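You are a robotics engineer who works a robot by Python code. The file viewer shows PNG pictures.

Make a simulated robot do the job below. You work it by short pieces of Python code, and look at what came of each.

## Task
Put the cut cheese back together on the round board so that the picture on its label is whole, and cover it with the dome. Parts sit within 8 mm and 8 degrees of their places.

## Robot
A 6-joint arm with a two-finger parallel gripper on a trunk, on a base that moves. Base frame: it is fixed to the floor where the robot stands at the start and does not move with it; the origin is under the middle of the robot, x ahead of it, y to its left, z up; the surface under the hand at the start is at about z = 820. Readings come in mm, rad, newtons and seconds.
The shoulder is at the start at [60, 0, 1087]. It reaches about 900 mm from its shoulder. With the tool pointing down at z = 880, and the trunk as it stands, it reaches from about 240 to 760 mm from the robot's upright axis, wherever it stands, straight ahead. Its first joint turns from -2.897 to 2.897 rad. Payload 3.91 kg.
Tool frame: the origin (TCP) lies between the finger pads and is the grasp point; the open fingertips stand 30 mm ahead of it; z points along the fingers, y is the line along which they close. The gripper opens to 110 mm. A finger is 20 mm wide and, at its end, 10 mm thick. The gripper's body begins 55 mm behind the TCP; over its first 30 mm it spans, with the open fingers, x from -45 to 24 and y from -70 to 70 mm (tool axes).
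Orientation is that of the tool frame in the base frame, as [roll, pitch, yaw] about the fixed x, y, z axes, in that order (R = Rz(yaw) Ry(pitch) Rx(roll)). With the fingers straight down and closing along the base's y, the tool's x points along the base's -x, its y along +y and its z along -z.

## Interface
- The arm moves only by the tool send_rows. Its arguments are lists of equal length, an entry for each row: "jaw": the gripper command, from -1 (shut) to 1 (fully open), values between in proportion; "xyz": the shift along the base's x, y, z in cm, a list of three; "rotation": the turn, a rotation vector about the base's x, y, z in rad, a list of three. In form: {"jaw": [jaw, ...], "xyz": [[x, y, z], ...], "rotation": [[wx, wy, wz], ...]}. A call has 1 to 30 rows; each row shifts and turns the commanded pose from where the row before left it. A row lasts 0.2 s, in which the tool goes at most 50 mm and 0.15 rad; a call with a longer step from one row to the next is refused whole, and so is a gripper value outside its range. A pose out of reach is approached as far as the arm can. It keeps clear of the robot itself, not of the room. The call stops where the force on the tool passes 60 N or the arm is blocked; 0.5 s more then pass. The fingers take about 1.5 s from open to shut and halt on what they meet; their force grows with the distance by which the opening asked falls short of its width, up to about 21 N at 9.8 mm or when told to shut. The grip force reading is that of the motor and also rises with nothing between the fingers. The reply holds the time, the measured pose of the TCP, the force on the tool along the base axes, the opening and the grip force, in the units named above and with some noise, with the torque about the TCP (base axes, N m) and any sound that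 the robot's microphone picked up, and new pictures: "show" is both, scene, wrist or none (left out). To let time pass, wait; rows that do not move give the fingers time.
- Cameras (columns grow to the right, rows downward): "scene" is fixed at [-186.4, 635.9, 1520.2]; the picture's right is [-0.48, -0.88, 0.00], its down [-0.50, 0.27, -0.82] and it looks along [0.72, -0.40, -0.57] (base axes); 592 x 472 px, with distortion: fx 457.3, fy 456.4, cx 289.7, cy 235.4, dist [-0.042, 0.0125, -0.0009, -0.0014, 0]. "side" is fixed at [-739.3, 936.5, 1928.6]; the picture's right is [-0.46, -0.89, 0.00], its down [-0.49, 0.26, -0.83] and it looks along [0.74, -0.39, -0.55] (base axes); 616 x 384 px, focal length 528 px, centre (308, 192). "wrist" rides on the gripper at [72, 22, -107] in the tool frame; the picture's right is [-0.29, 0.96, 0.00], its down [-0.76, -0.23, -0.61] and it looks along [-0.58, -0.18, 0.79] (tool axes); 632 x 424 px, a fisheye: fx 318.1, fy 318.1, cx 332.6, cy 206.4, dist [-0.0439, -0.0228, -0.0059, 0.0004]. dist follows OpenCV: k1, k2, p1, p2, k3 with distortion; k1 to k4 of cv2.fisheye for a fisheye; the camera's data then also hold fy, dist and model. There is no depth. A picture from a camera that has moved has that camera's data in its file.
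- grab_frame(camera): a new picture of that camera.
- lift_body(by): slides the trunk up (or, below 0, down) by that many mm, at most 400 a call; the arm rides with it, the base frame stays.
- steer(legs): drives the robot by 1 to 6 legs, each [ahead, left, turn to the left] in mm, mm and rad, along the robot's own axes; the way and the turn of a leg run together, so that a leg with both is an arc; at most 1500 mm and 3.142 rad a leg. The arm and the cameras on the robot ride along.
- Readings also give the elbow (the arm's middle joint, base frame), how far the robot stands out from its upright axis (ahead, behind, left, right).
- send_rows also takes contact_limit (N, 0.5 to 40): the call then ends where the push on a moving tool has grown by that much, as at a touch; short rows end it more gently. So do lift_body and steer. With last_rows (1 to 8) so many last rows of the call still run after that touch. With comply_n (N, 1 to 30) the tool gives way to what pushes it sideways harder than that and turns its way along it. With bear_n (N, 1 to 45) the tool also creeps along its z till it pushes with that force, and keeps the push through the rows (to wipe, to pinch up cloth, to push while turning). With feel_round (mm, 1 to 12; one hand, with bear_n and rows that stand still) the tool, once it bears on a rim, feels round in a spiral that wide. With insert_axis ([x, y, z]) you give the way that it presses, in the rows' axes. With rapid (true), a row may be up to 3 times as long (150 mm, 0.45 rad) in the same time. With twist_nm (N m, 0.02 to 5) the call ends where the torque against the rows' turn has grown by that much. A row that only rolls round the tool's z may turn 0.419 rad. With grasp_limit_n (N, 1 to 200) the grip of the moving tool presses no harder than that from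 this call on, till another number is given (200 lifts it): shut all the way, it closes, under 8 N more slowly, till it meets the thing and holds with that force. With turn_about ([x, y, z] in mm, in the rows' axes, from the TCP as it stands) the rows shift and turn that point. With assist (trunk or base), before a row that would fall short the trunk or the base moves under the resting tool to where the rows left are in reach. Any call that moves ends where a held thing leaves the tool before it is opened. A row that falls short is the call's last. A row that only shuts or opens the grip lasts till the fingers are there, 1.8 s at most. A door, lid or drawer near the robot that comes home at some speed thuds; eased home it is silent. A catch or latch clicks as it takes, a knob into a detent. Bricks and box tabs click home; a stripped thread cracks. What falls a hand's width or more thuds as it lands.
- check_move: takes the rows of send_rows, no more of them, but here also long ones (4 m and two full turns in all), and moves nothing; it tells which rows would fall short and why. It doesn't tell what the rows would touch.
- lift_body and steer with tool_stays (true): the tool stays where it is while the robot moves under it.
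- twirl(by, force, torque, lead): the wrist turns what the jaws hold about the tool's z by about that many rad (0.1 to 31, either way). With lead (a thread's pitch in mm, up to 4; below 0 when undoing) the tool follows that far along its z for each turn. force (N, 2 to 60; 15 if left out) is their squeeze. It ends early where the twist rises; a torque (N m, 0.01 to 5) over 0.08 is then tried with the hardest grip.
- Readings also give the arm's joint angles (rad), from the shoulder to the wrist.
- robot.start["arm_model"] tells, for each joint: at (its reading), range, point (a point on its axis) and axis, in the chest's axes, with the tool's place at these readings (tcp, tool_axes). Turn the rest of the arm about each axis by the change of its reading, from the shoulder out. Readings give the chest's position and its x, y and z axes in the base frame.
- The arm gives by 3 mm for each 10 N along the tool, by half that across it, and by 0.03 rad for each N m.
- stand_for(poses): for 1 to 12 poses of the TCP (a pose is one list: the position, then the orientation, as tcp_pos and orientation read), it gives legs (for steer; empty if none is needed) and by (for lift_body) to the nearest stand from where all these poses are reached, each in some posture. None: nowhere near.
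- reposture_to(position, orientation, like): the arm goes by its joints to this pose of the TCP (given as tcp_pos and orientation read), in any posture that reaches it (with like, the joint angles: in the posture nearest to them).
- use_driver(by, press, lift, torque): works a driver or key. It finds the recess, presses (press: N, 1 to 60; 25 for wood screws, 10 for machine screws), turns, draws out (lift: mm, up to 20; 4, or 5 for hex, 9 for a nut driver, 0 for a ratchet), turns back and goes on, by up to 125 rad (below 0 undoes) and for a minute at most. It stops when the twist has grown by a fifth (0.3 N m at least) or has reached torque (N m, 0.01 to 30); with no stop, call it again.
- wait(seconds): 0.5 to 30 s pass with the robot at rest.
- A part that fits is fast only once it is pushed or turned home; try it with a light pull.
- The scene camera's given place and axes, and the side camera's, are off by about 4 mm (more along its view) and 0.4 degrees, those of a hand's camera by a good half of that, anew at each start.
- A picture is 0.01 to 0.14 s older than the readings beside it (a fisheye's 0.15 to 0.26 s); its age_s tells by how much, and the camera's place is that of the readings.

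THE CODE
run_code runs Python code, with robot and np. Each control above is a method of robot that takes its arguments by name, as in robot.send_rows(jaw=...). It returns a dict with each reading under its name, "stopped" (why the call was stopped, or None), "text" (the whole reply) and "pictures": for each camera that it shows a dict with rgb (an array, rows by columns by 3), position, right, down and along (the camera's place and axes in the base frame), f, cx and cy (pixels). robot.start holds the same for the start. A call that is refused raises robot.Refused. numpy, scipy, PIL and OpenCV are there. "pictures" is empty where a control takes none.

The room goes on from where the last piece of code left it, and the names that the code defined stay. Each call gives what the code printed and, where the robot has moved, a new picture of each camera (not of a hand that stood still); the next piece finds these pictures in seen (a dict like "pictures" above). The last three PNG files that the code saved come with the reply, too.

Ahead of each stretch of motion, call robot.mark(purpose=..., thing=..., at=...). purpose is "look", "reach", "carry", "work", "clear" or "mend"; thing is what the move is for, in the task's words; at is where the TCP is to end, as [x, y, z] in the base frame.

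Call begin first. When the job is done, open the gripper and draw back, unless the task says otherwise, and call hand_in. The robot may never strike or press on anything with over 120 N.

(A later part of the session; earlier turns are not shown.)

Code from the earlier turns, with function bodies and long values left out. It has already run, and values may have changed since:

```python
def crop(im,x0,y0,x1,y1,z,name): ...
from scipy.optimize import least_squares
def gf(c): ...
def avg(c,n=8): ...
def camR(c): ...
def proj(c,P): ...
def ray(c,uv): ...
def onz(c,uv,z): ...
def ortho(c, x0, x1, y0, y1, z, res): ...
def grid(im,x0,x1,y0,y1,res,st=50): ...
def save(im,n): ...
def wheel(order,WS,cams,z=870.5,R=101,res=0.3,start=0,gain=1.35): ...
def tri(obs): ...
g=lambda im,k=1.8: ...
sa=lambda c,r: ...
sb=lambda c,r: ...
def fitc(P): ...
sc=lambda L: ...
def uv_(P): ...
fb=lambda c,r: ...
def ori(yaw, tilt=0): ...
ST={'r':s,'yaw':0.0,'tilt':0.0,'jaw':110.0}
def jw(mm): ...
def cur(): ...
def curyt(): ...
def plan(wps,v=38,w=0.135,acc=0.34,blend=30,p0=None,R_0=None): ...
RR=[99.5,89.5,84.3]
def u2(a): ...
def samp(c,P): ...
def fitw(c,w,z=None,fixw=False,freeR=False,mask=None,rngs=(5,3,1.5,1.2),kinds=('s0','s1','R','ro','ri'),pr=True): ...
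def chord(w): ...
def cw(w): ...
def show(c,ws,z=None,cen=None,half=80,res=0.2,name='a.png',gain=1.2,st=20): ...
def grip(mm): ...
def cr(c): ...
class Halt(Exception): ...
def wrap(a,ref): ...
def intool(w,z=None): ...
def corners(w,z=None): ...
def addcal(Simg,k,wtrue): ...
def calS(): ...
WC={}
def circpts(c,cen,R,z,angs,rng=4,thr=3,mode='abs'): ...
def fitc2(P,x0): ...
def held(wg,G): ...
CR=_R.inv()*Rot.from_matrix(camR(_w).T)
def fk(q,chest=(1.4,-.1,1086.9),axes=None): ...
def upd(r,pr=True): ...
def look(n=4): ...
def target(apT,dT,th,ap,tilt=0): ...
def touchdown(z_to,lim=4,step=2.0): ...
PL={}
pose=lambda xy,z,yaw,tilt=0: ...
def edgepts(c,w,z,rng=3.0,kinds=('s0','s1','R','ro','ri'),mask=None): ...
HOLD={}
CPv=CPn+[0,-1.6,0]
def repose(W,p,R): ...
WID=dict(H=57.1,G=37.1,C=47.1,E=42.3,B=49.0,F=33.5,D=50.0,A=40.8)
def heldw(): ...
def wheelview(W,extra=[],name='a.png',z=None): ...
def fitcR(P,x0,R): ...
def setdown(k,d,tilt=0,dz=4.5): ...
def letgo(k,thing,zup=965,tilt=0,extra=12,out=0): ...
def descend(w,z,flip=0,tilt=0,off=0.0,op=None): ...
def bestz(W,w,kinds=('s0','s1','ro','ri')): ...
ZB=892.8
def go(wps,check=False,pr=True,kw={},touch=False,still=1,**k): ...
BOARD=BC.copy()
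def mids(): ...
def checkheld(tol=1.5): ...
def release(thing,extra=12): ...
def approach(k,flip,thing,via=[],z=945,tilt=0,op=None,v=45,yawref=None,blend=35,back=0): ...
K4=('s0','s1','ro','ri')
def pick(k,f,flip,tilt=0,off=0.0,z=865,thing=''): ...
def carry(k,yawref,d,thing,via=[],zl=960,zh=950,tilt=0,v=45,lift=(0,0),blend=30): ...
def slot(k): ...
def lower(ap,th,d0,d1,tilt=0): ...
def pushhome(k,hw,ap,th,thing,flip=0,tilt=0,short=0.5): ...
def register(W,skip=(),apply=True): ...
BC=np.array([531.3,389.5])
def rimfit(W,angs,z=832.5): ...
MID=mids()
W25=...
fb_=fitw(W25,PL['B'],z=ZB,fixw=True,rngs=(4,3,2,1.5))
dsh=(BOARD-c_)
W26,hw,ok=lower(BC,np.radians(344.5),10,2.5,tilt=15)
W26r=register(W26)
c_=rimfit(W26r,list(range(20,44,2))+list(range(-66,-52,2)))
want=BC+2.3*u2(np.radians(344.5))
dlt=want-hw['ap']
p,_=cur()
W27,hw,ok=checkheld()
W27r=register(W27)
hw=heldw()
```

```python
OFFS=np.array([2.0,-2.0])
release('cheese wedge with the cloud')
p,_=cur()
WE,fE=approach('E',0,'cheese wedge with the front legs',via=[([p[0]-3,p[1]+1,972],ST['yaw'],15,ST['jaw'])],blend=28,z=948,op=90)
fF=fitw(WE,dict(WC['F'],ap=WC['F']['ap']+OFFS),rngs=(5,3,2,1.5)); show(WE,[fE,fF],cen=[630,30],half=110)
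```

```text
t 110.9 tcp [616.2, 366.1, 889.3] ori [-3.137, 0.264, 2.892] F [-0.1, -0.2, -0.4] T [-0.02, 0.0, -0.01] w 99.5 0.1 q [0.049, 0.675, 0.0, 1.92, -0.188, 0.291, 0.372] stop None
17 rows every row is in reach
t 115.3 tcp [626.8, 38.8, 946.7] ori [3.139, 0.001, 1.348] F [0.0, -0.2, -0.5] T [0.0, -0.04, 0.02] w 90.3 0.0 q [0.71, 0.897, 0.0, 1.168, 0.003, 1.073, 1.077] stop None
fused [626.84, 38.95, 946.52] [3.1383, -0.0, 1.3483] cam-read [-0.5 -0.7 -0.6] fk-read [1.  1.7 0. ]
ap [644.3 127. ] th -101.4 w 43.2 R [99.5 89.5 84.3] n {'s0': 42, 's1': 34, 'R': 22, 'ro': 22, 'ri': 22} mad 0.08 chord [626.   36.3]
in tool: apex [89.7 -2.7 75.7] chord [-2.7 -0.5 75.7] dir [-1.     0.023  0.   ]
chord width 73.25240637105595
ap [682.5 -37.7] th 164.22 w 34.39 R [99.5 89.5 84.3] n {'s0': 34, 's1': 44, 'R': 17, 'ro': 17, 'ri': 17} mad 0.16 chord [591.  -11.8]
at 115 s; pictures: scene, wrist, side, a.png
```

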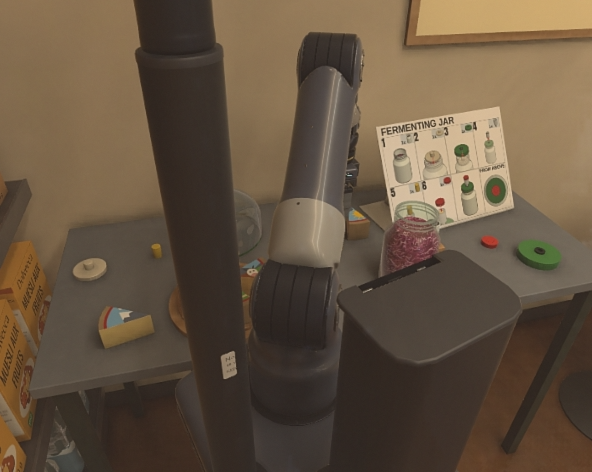

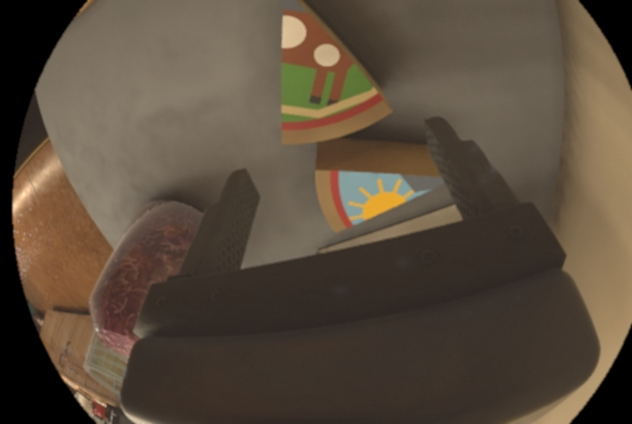

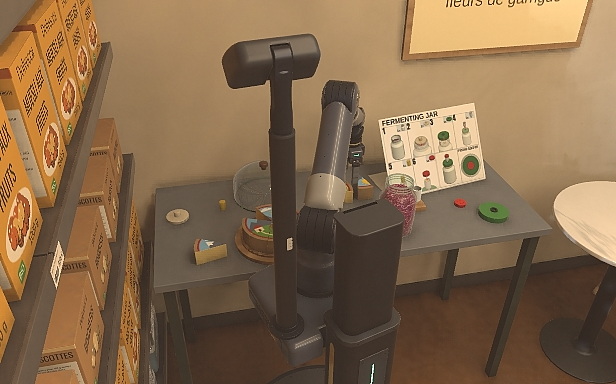

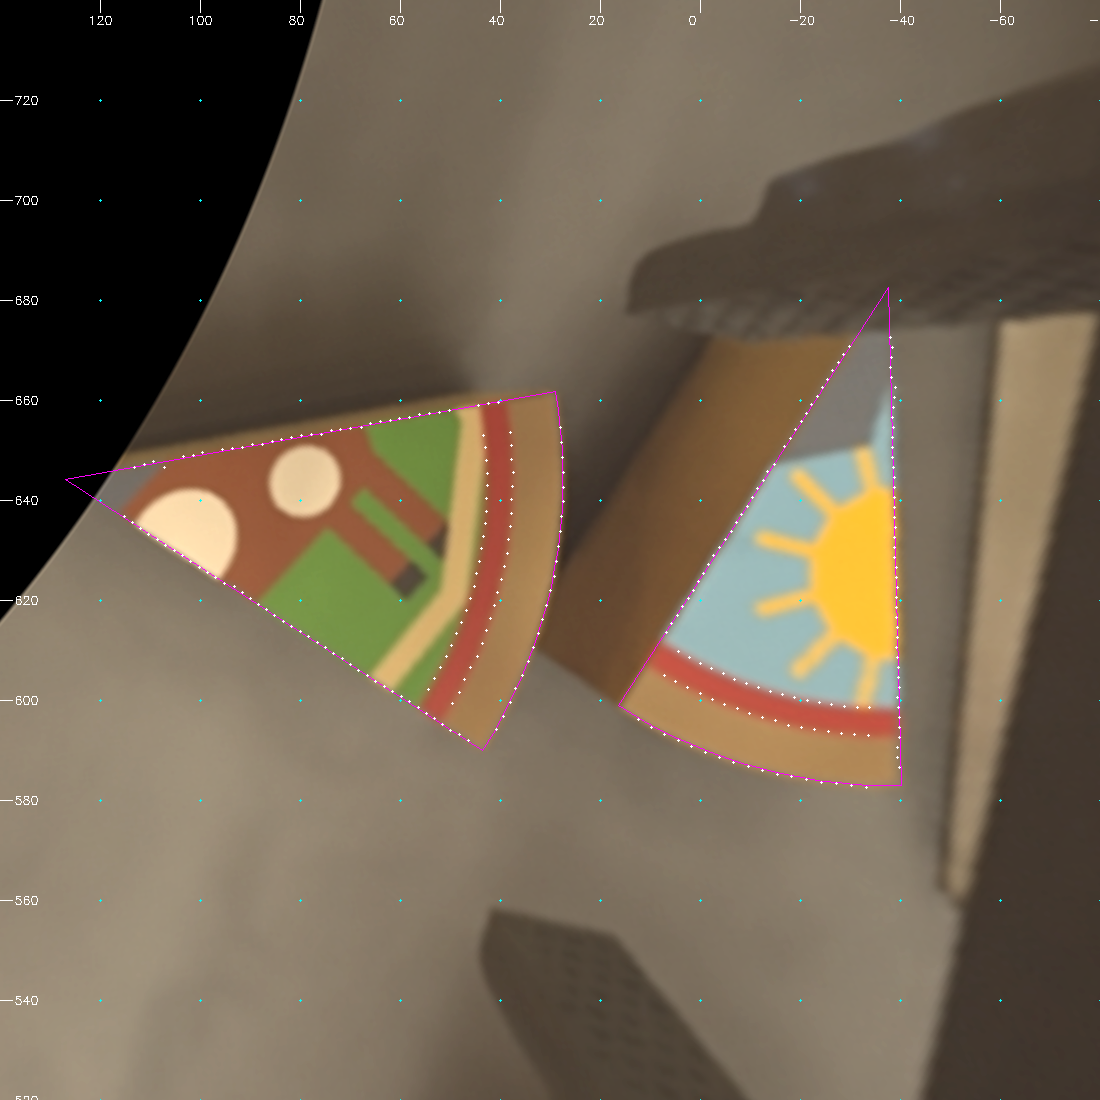

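```python
WC['F']=dict(fF)
pick('E',fE,0,off=2.5)
WID['E']=float(np.degrees(2*np.arcsin(HOLD['gw']/2/RR[0])))
apE,thE=slot('E'); MID['E']=np.degrees(thE)
W28,ok=carry('E',-146,24,'cheese wedge with the front legs',zl=968,zh=952)
W28r=register(W28); wheelview(W28r)
```

```text
t 119.0 tcp [624.1, 35.1, 865.3] ori [3.139, -0.002, 1.363] F [-0.7, -1.0, 1.0] T [-0.01, 0.01, 0.01] w 90.3 0.1 q [0.719, 1.038, 0.0, 1.178, 0.003, 0.923, 1.051] stop None
fused [624.42, 34.91, 865.62] [3.1389, -0.0012, 1.3642] cam-read [ 0.  -1.1  0.1] fk-read [1.4 0.8 1.3]
ap [645.3 126.2] th -101.74 w 43.2 R [99.5 89.5 84.3] n {'s0': 42, 's1': 32, 'ro': 22, 'ri': 22} mad 0.18 chord [626.5  35.6]
in tool: apex [93.6  1.8 -5.1] chord [ 1.1  1.9 -5.2] dir [-1.     0.002 -0.001]
t 120.0 tcp [623.8, 35.2, 865.6] ori [-3.14, -0.004, 1.373] F [1.6, 0.0, -0.8] T [-0.03, -0.04, -0.01] w 73.0 20.4 q [0.721, 1.038, 0.0, 1.178, 0.003, 0.925, 1.045] stop None
fused [623.85, 35.08, 865.7] [-3.1409, -0.0036, 1.3718] cam-read [-0.4 -0.5 -0.3] fk-read [0.8 0.2 0.9]
ap [644.3 126.6] th -102.64 w 43.2 R [99.5 89.5 84.3] n {'s0': 41, 's1': 32, 'ro': 22, 'ri': 22} mad 0.08 chord [624.1  36.3]
in tool: apex [93.8  2.  -4.8] chord [ 1.3 -0.  -5.1] dir [-1.    -0.022 -0.004]
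grip 73.0 chord 73.3 w from grip 43.04
slot E angle 42.8 mouth 77.7 chord 73.0 apex [-0.5 -1.5] th 214.2
14 rows every row is in reach
t 123.7 tcp [436.5, 321.8, 952.6] ori [-3.142, 0.001, 0.615] F [0.0, 0.6, -3.1] T [-0.06, 0.01, 0.05] w 73.0 20.8 q [0.325, 0.258, 0.0, 2.253, -0.002, 0.632, 2.199] stop None
fused [435.46, 321.53, 952.62] [3.1412, 0.0029, 0.6145] cam-read [-2.1 -1.2 -0.2] fk-read [-1.6  0.6  0.3]
ap [513.  373.9] th -146.01 w 43.17 R [99.5 89.5 84.3] n {'s0': 42, 's1': 30, 'ro': 22, 'ri': 22} mad 0.08 chord [436.3 322.2]
held at [-18.1 -15.5] -146.03 level
register [0.4 3.3 0.5] n 102 mad 0.18
at 124 s; pictures: scene, wrist, side, b.png, a.png
```

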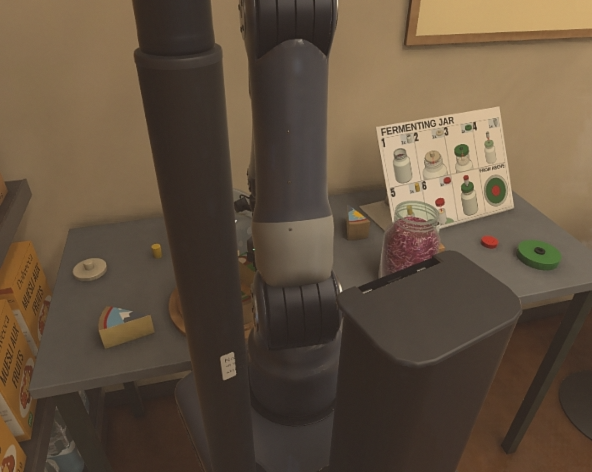

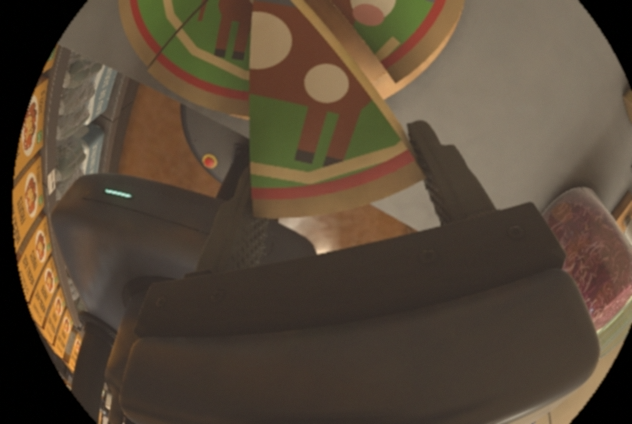

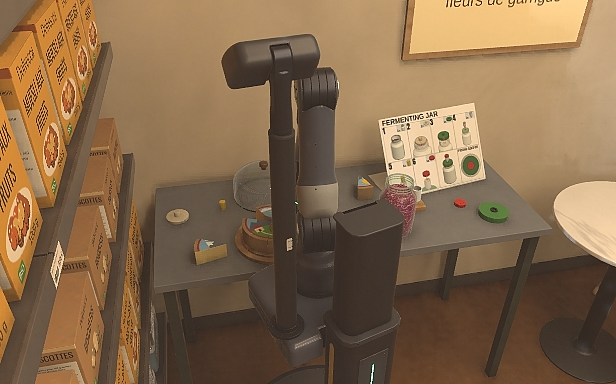

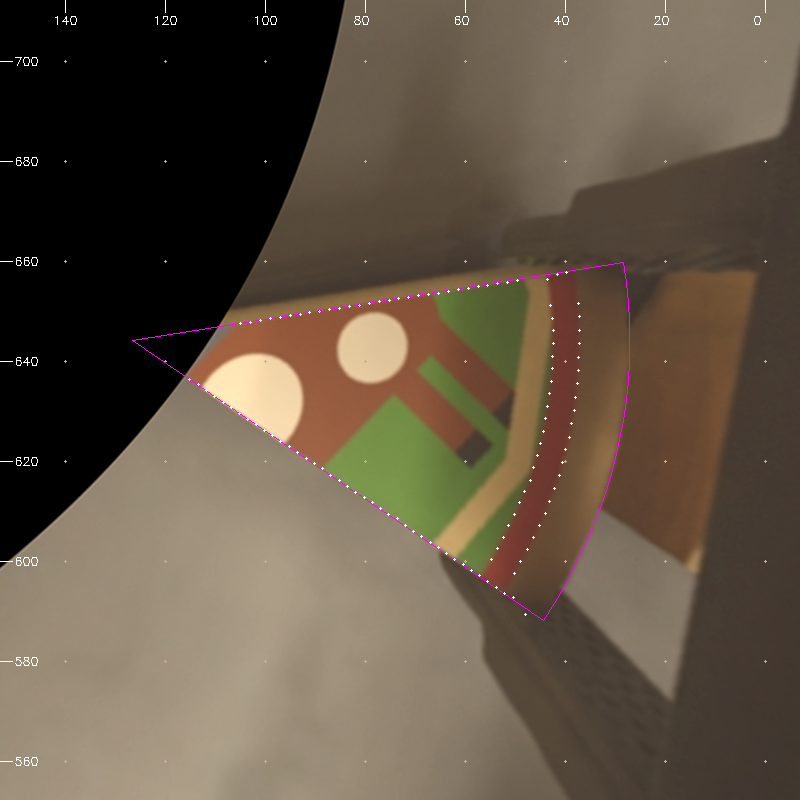

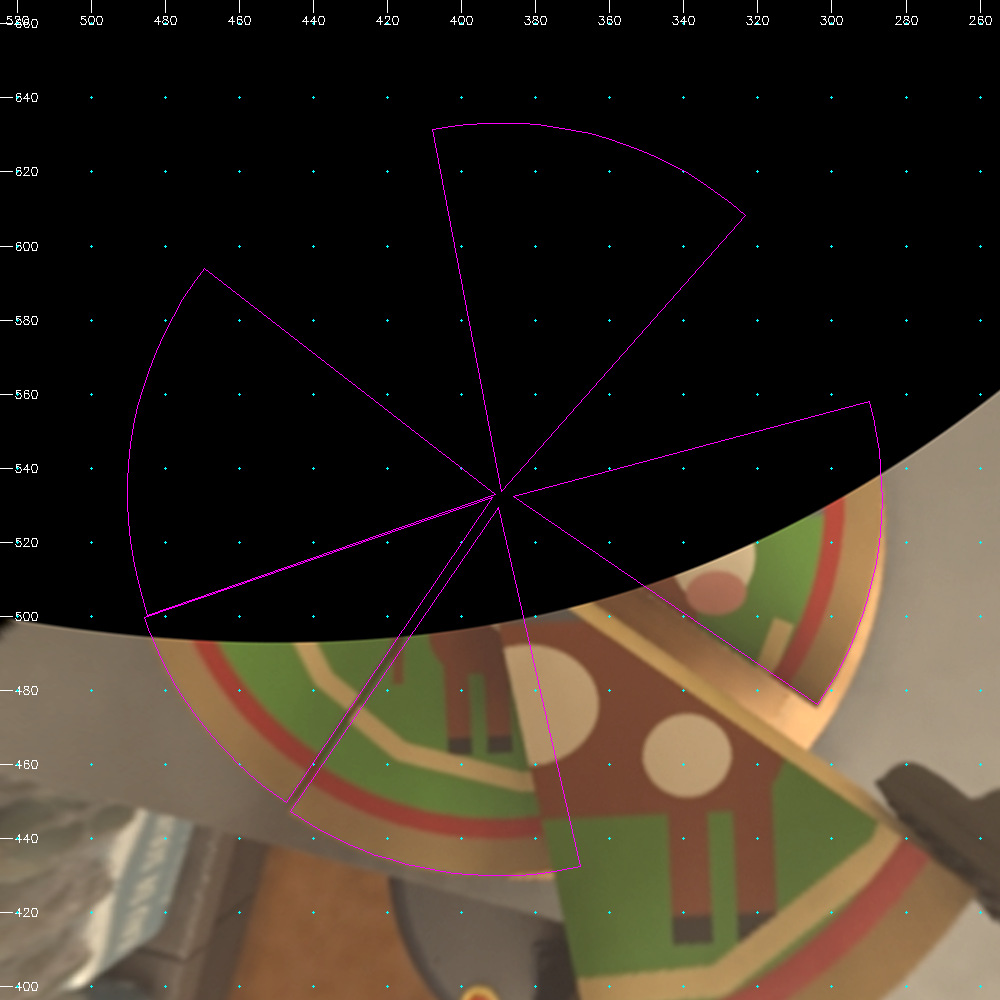

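```python
def eoff(): return 10-(HOLD['apT'][0]-RR[0]*np.cos(HOLD['w']['w']/2))
W29,hw,ok=lower(apE,thE,23,eoff()+5)
W29r=register(W29); hw=heldw(); d=hw['ap']-apE; print('radial',d@u2(thE),'lateral',d@u2(thE+np.pi/2)); wheelview(W29r,[hw])
```

```text
t 126.3 tcp [441.2, 325.4, 889.5] ori [3.141, 0.005, 0.625] F [0.8, -1.0, -2.0] T [0.0, 0.01, -0.01] w 73.0 20.8 q [0.305, 0.506, 0.0, 2.272, -0.009, 0.367, 2.217] stop None
t 127.5 tcp [439.7, 326.2, 888.5] ori [3.141, 0.007, 0.625] F [1.1, -0.5, -2.0] T [-0.07, 0.05, -0.02] w 73.0 21.3 q [0.305, 0.511, 0.0, 2.274, -0.009, 0.358, 2.217] stop stopped in row 3: the force on the tool changed by as much as was asked; the commanded pose now lies on the row's line, as far along as the tool got
fused [439.96, 325.56, 888.38] [-3.1415, 0.0061, 0.6242] cam-read [ 0.9 -1.5 -0.8] fk-read [-0.1 -0.7  0.7]
ap [516.7 378.7] th -145.38 w 43.29 R [99.5 89.5 84.3] n {'s0': 42, 's1': 3, 'ro': 22, 'ri': 22} mad 0.08 chord [440.6 326.1]
held at [-14.1 -10.7] -145.47 level
register [1.3 1.6 1. ] n 123 mad 0.2
radial 14.48304433797818 lateral -0.6578630359382573
at 128 s; pictures: scene, wrist, side, a.png
```

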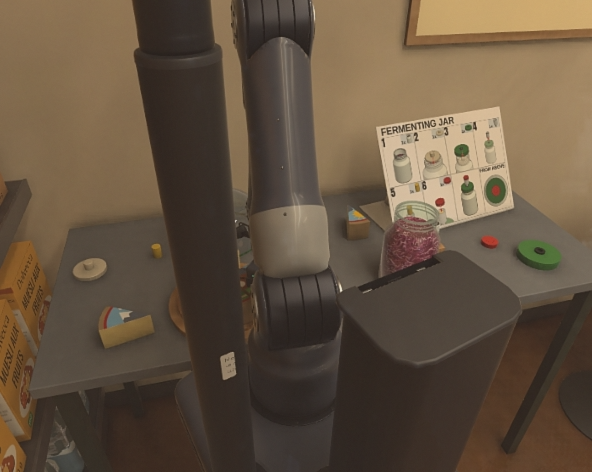

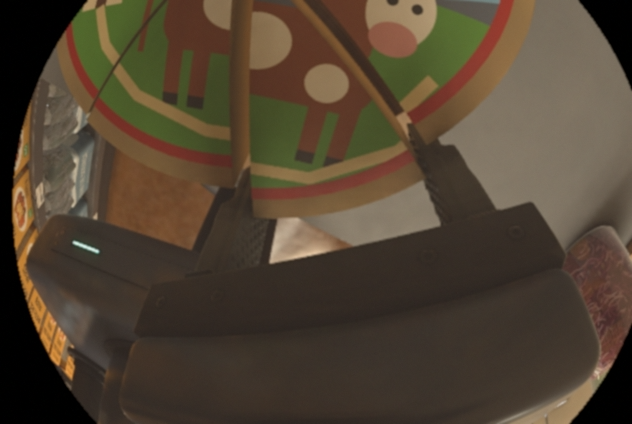

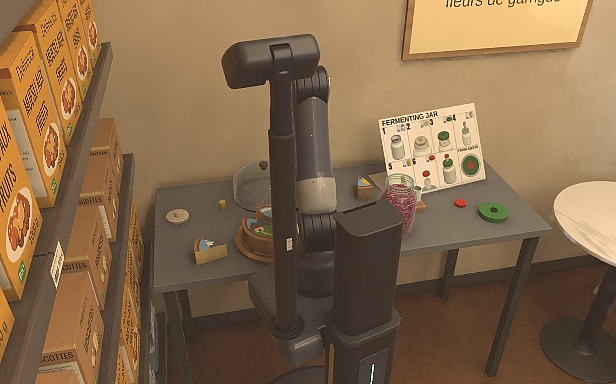

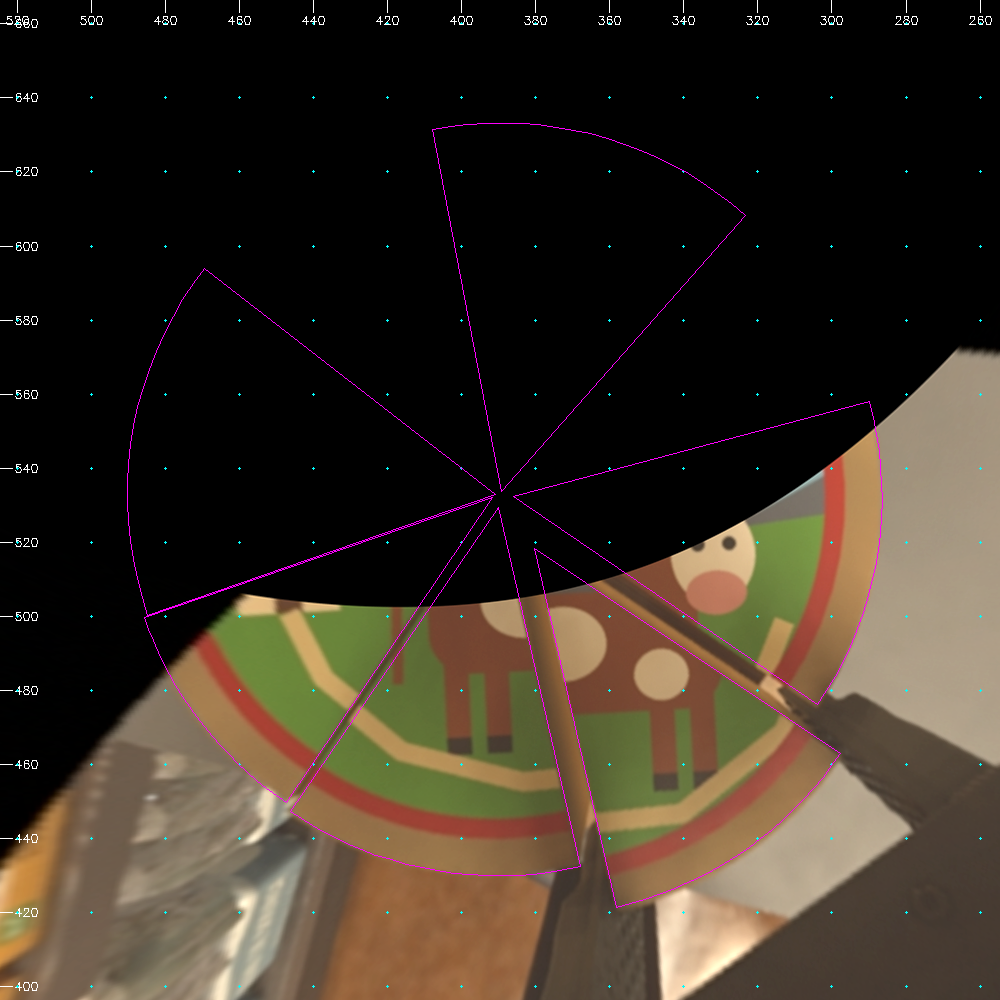

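```python
PUSHX=9.6
def pushhome(k,hw,ap,th,thing,short=-0.3):
    g_=max(HOLD['gw']-20,36); xr=np.sqrt(RR[0]**2-(g_/2)**2)+PUSHX
    p,_=cur(); z=p[2]; op=min(110,HOLD['gw']+8)
    a=hw['ap']+(xr+3.5)*u2(hw['th']); b=ap+(xr+short)*u2(th)
    ya=wrap(np.degrees(hw['th']),ST['yaw']); yb=wrap(np.degrees(th),ST['yaw'])
    robot.mark(purpose='work',thing=thing,at=[b[0],b[1],z])
    grip(op); ST['r']=dict(ST['r'],tcp_pos=p.tolist())
    go([([a[0],a[1],z],ya,0,op)],v=12,still=0,pr=False)
    grip(g_); W=register(look()); f=fitw(W,hw,z=ZB,fixw=True,rngs=(2.5,1.5),kinds=K4); intool(f)
    if np.linalg.norm(f['ap']-hw['ap'])>4: wheelview(W,[f]); raise Halt('wedge moved at release')
    p,_=cur(); nrm=u2(th+np.pi/2); b=b+nrm*((p[:2]-chord(f))@nrm)*0.5
    go([([b[0],b[1],p[2]],yb,0,g_)],v=4,w=.03,acc=.6,kw=dict(contact_limit=8))
    W=register(look()); p,R=cur(); d=u2(th)
    f=fitw(W,dict(ap=p[:2]-xr*d,th=th,w=hw['w']),z=ZB,fixw=True,rngs=(3,2,1.5),kinds=K4); intool(f); print('xr',xr.round(1),'off target',(f['ap']-ap).round(1),'radial',((f['ap']-ap)@d).round(1))
    f.pop('E'); PL[k]=f; wheelview(W); return W
W30=pushhome('E',hw,apE,thE,'cheese wedge with the front legs')
```

```text
t 128.2 tcp [440.0, 326.0, 888.5] ori [3.141, 0.007, 0.625] F [-0.3, 0.0, -0.3] T [0.01, 0.0, 0.01] w 80.9 0.1 q [0.305, 0.513, 0.0, 2.272, -0.01, 0.36, 2.218] stop None
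t 130.0 tcp [427.6, 315.7, 888.4] ori [3.139, -0.007, 0.604] F [0.6, 0.0, 0.2] T [-0.01, 0.03, -0.04] w 53.0 0.0 q [0.363, 0.504, 0.0, 2.307, 0.007, 0.325, 2.166] stop None
fused [427.48, 315.65, 888.15] [3.138, -0.0052, 0.6038] cam-read [ 0.4 -0.8 -0.5] fk-read [-1.1  1.1 -0.3]
register [ 0.4  2.4 -0.2] n 97 mad 0.2
ap [517.9 380.3] th -145.17 w 43.2 R [99.5 89.5 84.3] n {'s0': 35, 's1': 9, 'ro': 22, 'ri': 22} mad 0.06 chord [441.9 327.5]
in tool: apex [ 1.095e+02 -1.000e-01 -4.300e+00] chord [17.   0.3 -4.8] dir [-1.     0.004 -0.005]
t 131.7 tcp [444.2, 325.6, 888.3] ori [-3.138, -0.001, 0.595] F [-1.8, -0.2, 0.3] T [-0.04, -0.01, 0.02] w 53.1 0.1 q [0.298, 0.513, 0.0, 2.265, 0.007, 0.365, 2.241] stop None
fused [444.07, 325.57, 888.91] [-3.138, 0.0005, 0.5938] cam-read [ 0.3 -1.3  1. ] fk-read [-1.1  1.8  1.2]
register [0.4 2.9 0.9] n 130 mad 0.18
ap [529.  389.8] th 214.23 w 43.2 R [99.5 89.5 84.3] n {'s0': 38, 's1': 2, 'ro': 22, 'ri': 22} mad 0.15 chord [452.6 337.8]
in tool: apex [104.5  -3.5  -3. ] chord [12.  -3.2 -3. ] dir [-1.     0.004  0.   ]
xr 105.5 off target [-1.8  1.9] radial 0.4
at 132 s; pictures: scene, wrist, side, a.png
```

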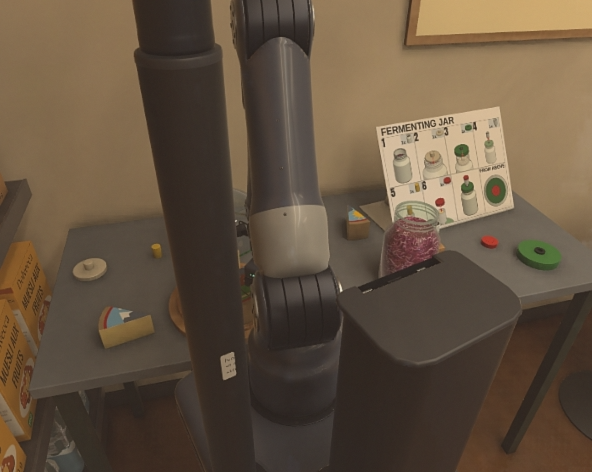

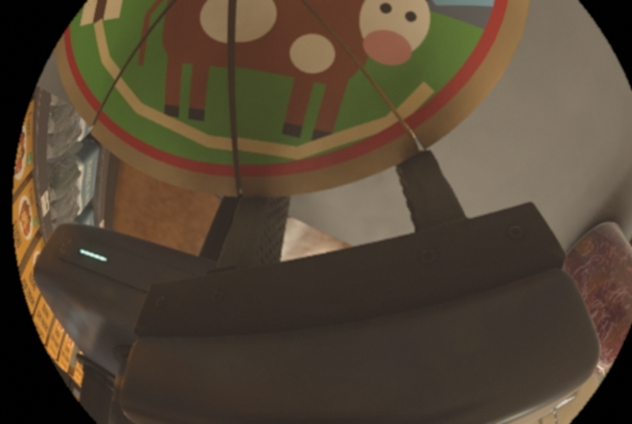

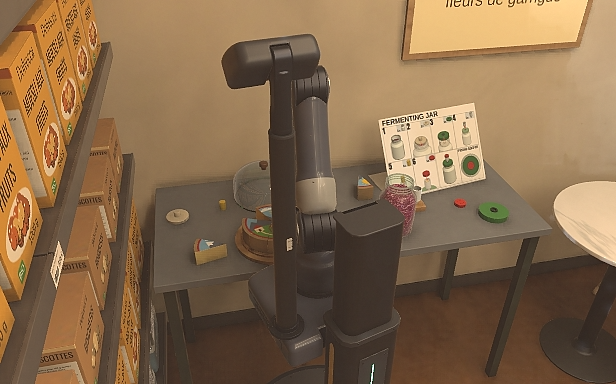

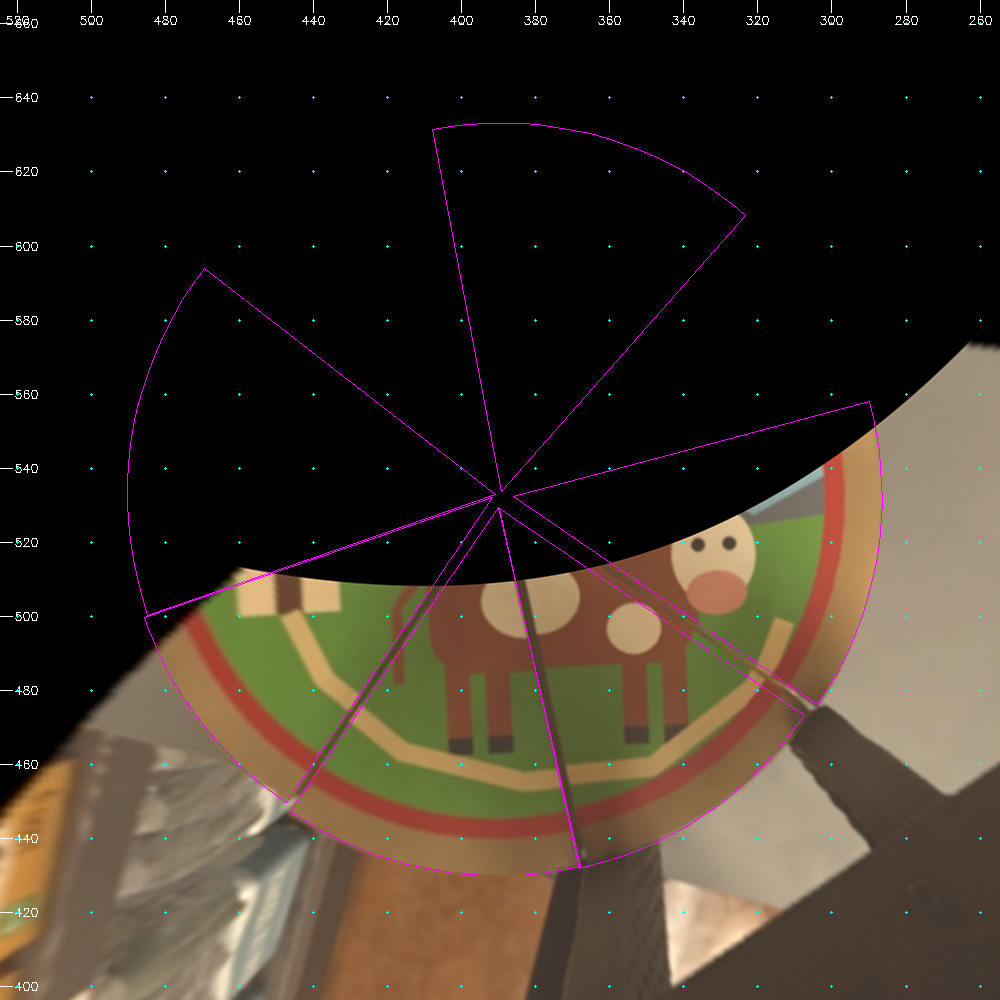

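```python
PL['E']=dict(PL['E'],ap=apE+0.3*u2(thE),th=thE)
Wt=dict(W30,position=CPv,**dict(zip(('right','down','along'),CR.as_matrix().T)))
for uv in[(150,283),(531,203),(135,332),(565,263),(121,400),(599,355)]:
    d=ray(Wt,uv)[0]; print(uv,(CPv+d*(24-CPv[0])/d[0]).round(0))
d=u2(thE); p,_=cur(); OFFS=np.array([0.,0.])
robot.mark(purpose='clear',thing='cheese wedge with the front legs',at=[*(p[:2]+7*d),955])
WF,fF=approach('F',0,'cheese wedge with the half sun',via=[([*(p[:2]+5*d),p[2]+4],ST['yaw'],0,ST['jaw']),([*(p[:2]+7*d),955],ST['yaw'],0,ST['jaw']),([560,110,955],-186,0,70)],blend=22,z=945,op=74,yawref=-196)
```

```text
(150, 283) [ 24. -51. -57.]
(531, 203) [ 24.  53. -58.]
(135, 332) [ 24. -49. -75.]
(565, 263) [ 24.  52. -76.]
(121, 400) [ 24. -47. -97.]
(599, 355) [ 24.  51. -98.]
13 rows every row is in reach
t 135.5 tcp [591.6, -14.9, 942.4] ori [-3.14, -0.002, -0.277] F [0.7, -0.5, -0.1] T [0.0, 0.0, -0.02] w 74.1 0.1 q [0.824, 0.932, 0.0, 1.115, 0.003, 1.093, 2.588] stop None
fused [591.42, -14.78, 942.44] [-3.1402, -0.0022, -0.277] cam-read [-0.4  0.1 -0.3] fk-read [-0.3  0.4  0.7]
ap [681.6 -36.8] th 164.11 w 34.25 R [99.5 89.5 84.3] n {'s0': 43, 's1': 26, 'R': 17, 'ro': 17, 'ri': 17} mad 0.1 chord [590.1 -10.8]
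in tool: apex [92.6 -3.4 71.8] chord [-2.5 -3.4 71.6] dir [-1.    -0.    -0.002]
chord width 58.59772068421947
at 136 s; pictures: scene, wrist, side, a.png
```

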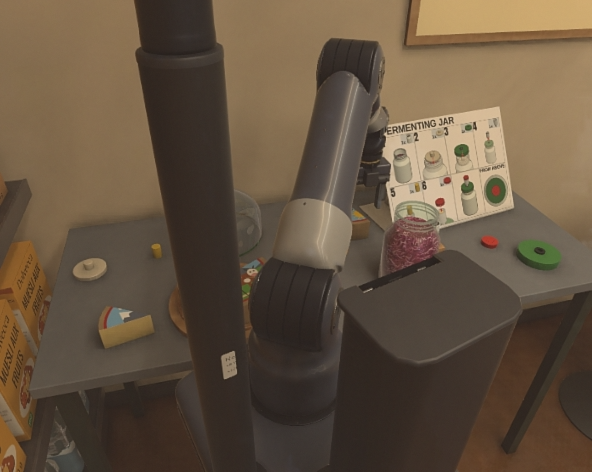

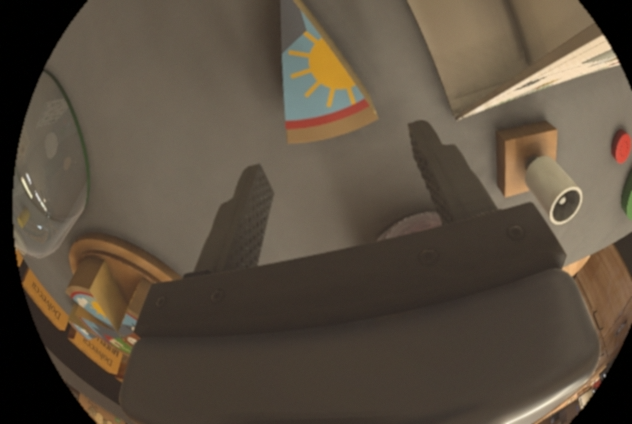

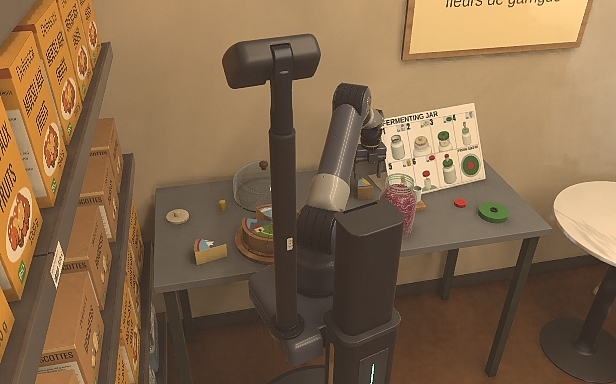

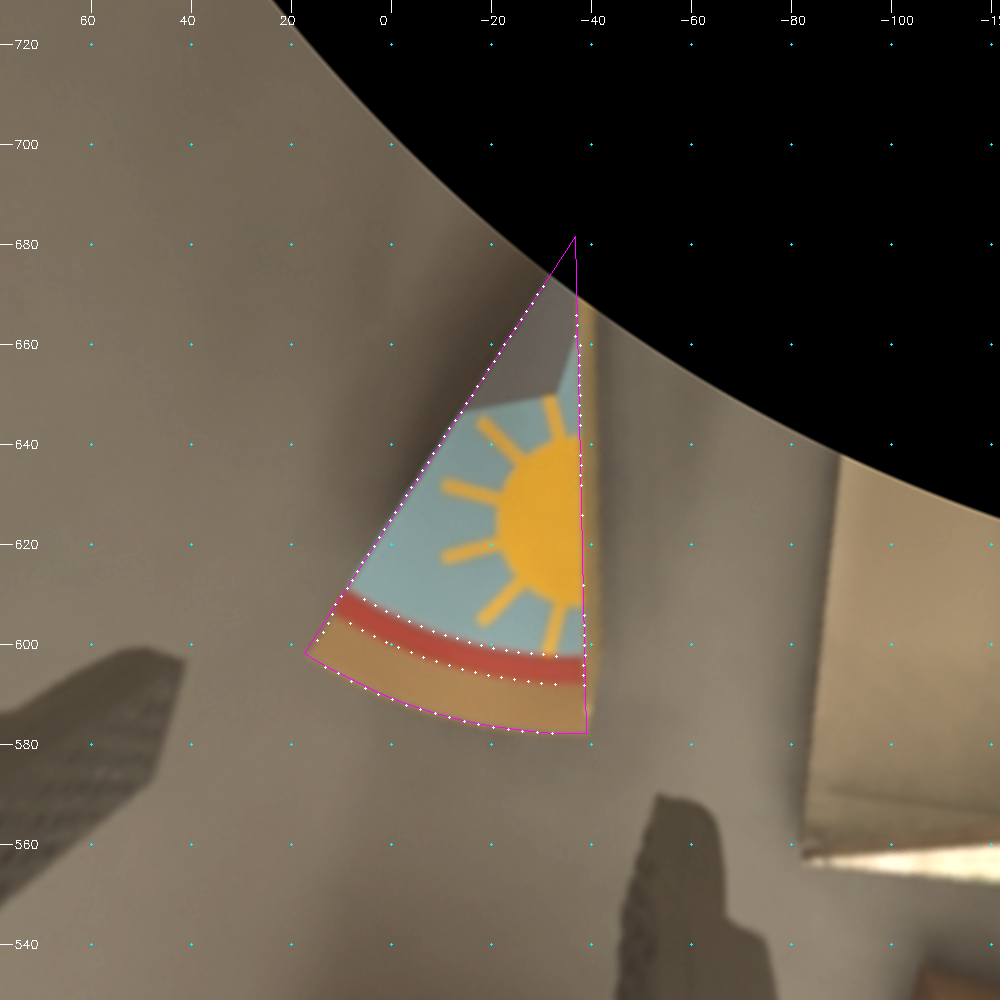

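```python
pick('F',fF,0,off=2.5)
WID['F']=float(np.degrees(2*np.arcsin(HOLD['gw']/2/RR[0])))
apF,thF=slot('F'); MID['F']=np.degrees(thF)
W31,ok=carry('F',-58,26,'cheese wedge with the half sun',zl=962,zh=952,lift=(0,10))
W31r=register(W31); wheelview(W31r)
```

```text
t 139.1 tcp [586.3, -9.2, 865.7] ori [-3.14, -0.002, -0.277] F [-0.4, 0.5, -0.5] T [0.0, -0.01, -0.05] w 74.1 0.0 q [0.826, 1.047, 0.0, 1.161, 0.003, 0.93, 2.587] stop None
fused [586.14, -10.01, 865.96] [-3.1401, -0.002, -0.2767] cam-read [-0.4 -1.5  0.2] fk-read [-0.2 -1.4  0.9]
ap [681.9 -38.3] th 164.24 w 34.25 R [99.5 89.5 84.3] n {'s0': 39, 's1': 30, 'ro': 17, 'ri': 17} mad 0.22 chord [590.3 -12.5]
in tool: apex [99.8  1.1 -4.6] chord [ 4.7  1.3 -4.8] dir [-1.     0.002 -0.002]
t 140.2 tcp [586.8, -10.1, 865.9] ori [-3.141, -0.002, -0.277] F [1.0, 0.7, 3.2] T [-0.01, -0.01, 0.01] w 58.3 20.9 q [0.826, 1.047, 0.0, 1.157, 0.003, 0.934, 2.588] stop None
fused [586.61, -10.7, 866.49] [-3.1411, -0.0018, -0.2766] cam-read [-0.6 -1.2  0.5] fk-read [-0. -1.  2.]
ap [681.6 -38.2] th 163.84 w 34.25 R [99.5 89.5 84.3] n {'s0': 40, 's1': 29, 'ro': 17, 'ri': 17} mad 0.09 chord [590.3 -11.7]
in tool: apex [98.9  0.5 -4.1] chord [ 3.8 -0.  -4.3] dir [-1.    -0.005 -0.002]
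grip 58.3 chord 58.6 w from grip 34.07
slot F angle 33.6 mouth 60.5 chord 58.3 apex [ 1.8 -2. ] th -58.2
23 rows every row is in reach
t 145.5 tcp [597.9, 283.2, 949.7] ori [3.139, 0.002, 2.132] F [-0.7, -0.5, -1.2] T [-0.08, -0.05, 0.0] w 58.3 21.0 q [0.286, 0.586, 0.0, 1.735, 0.003, 0.817, 0.719] stop None
fused [597.6, 283.8, 950.31] [3.1387, 0.0025, 2.1303] cam-read [-0.5  1.   0.5] fk-read [-0.7  1.2  1.9]
ap [545.7 367.8] th -58.4 w 34.24 R [99.5 89.5 84.3] n {'s0': 36, 's1': 29, 'ro': 17, 'ri': 17} mad 0.08 chord [595.6 286.8]
held at [ 14.2 -21.6] -58.25 level
register [1.4 3.4 3.9] n 103 mad 0.12
at 146 s; pictures: scene, wrist, side, b.png, a.png
```

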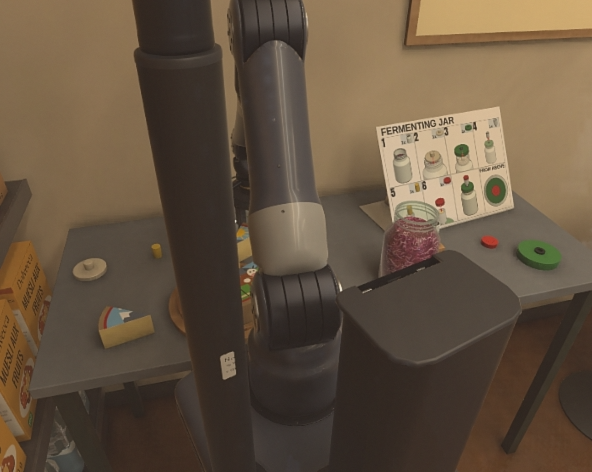

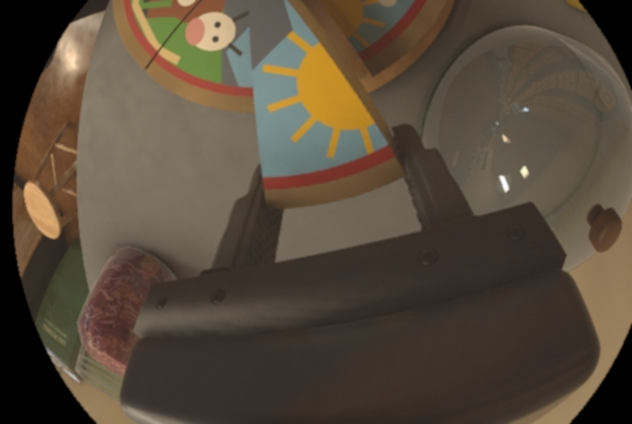

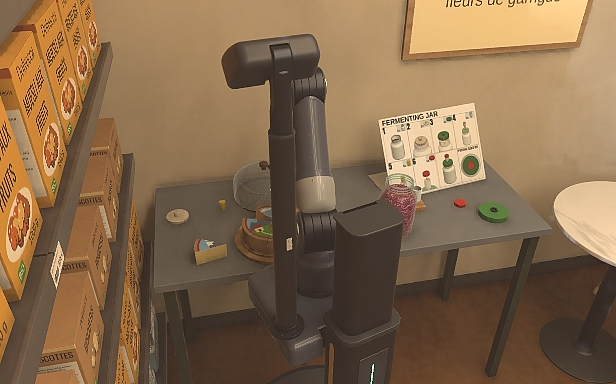

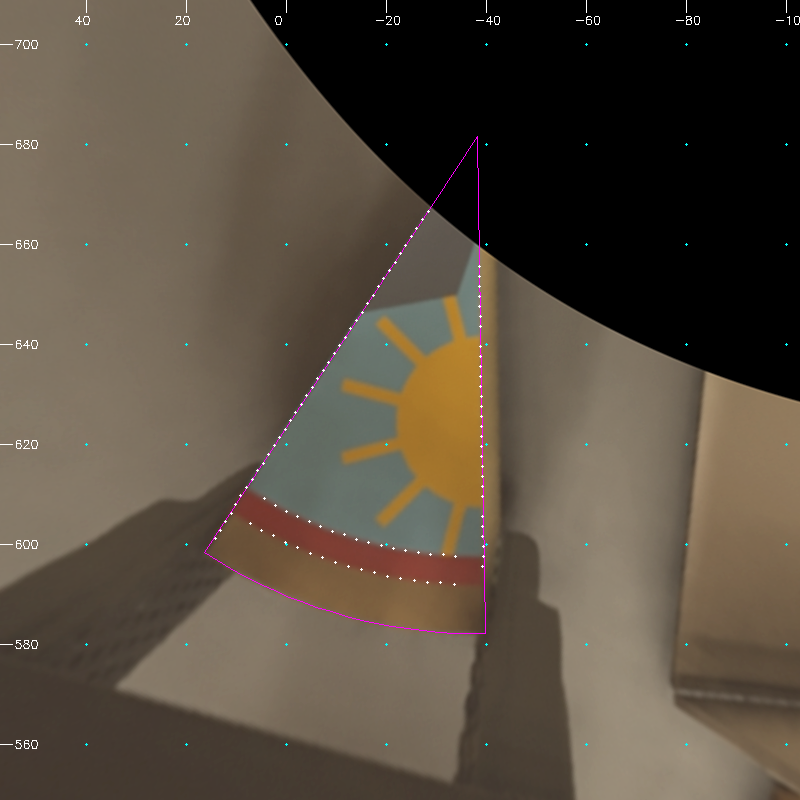

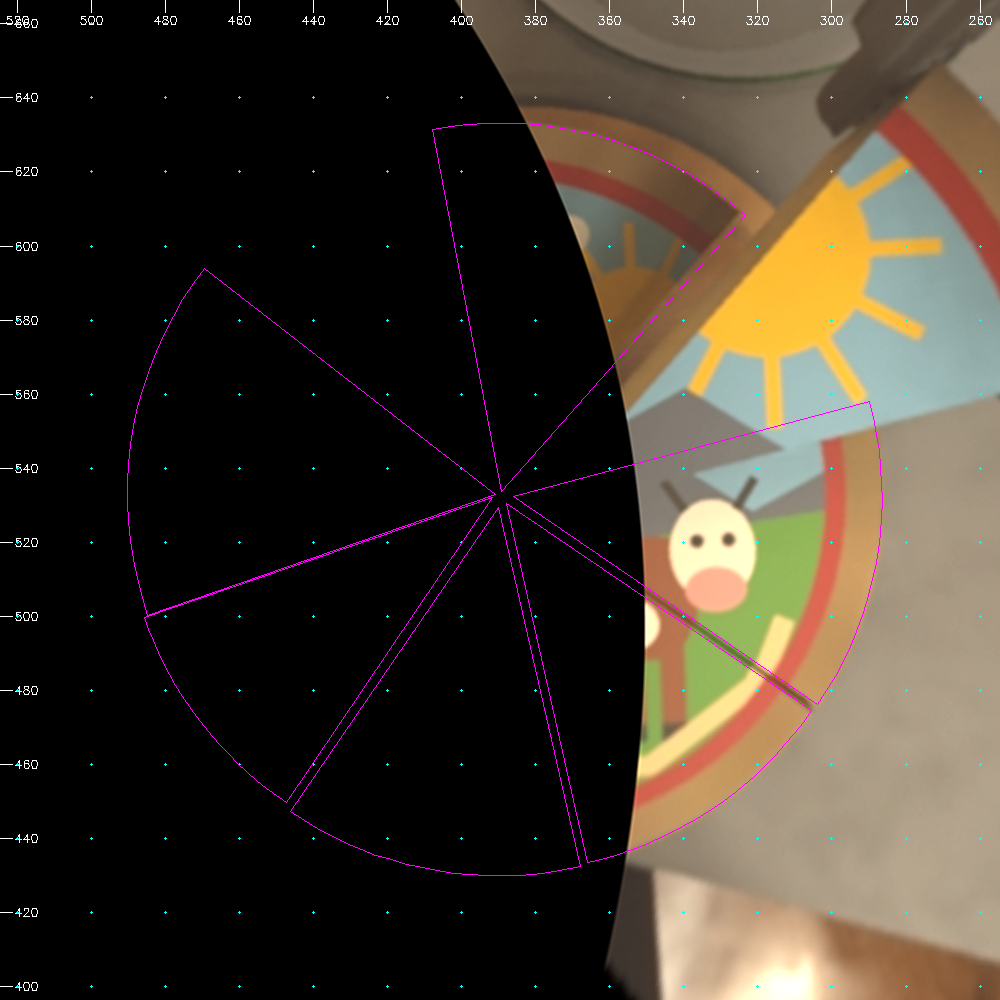

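```python
def register(W,skip=(),apply=True):
    tot=np.zeros(3); W2=dict(W)
    for rng in(3.5,1.8):
        P=[];A=[];Rr=[]
        for k,w in PL.items():
            if k in skip: continue
            for kd,p,g_ in edgepts(W2,w,ZB,rng,('ro','ri')):
                if g_>8: P.append(p);A.append(w['ap']);Rr.append(RR[1] if kd=='ro' else RR[2])
        if len(P)<20: print('register: few points',len(P)); return W
        P=np.array(P);A=np.array(A);Rr=np.array(Rr); c=W2['position']; H=c[2]-ZB
        f=least_squares(lambda x:np.r_[np.linalg.norm(c[:2]+x[:2]+(P-c[:2])*(1+x[2]/H)-A,axis=1)-Rr,(tot+x)*np.array([.5,.5,2.5])],np.zeros(3))
        tot+=f.x; W2['position']=W2['position']+f.x
    print('register',tot.round(1),'n',len(P),'mad',np.median(abs(f.fun)).round(2))
    if apply: ST['r']=dict(ST['r'],tcp_pos=(np.array(ST['r']['tcp_pos'])+tot*[1,1,0]).tolist())
    return W2
W31=look(); W31r=register(W31); wheelview(W31r,name='b.png')
W32,hw,ok=lower(apF,thF,25,eoff()+5.5)
W32r=register(W32); hw=heldw(); d=hw['ap']-apF; print('radial',d@u2(thF),'lateral',d@u2(thF+np.pi/2)); wheelview(W32r,[hw])
```

```text
fused [597.6, 283.8, 950.31] [3.1387, 0.0025, 2.1303] cam-read [-0.5  1.   0.5] fk-read [-0.7  1.2  1.9]
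register [0.9 2.  1.2] n 104 mad 0.42
t 147.5 tcp [591.6, 293.2, 891.4] ori [3.139, 0.0, 2.132] F [0.1, -0.4, -1.2] T [-0.08, -0.03, 0.01] w 58.3 20.8 q [0.271, 0.709, 0.0, 1.785, 0.003, 0.646, 0.737] stop None
t 148.9 tcp [590.8, 293.6, 889.3] ori [3.137, 0.0, 2.13] F [-0.2, -0.6, -0.2] T [0.02, 0.0, -0.02] w 58.3 21.2 q [0.269, 0.717, 0.0, 1.785, 0.005, 0.637, 0.737] stop stopped in row 4: the force on the tool changed by as much as was asked; the commanded pose now lies on the row's line, as far along as the tool got
fused [590.62, 293.3, 889.26] [3.1373, 0.0002, 2.1291] cam-read [-0.5 -0.8 -0.2] fk-read [-0.1 -0.1  0.1]
ap [538.7 377.3] th -58.37 w 34.15 R [99.5 89.5 84.3] n {'s0': 40, 's1': 4, 'ro': 17, 'ri': 17} mad 0.09 chord [588.5 296.4]
held at [  7.3 -12.1] -58.32 level
register [0.4 3.  0.4] n 134 mad 0.21
radial 9.096236640355453 lateral 1.3872003448563086
at 149 s; pictures: scene, wrist, side, b.png, a.png
```

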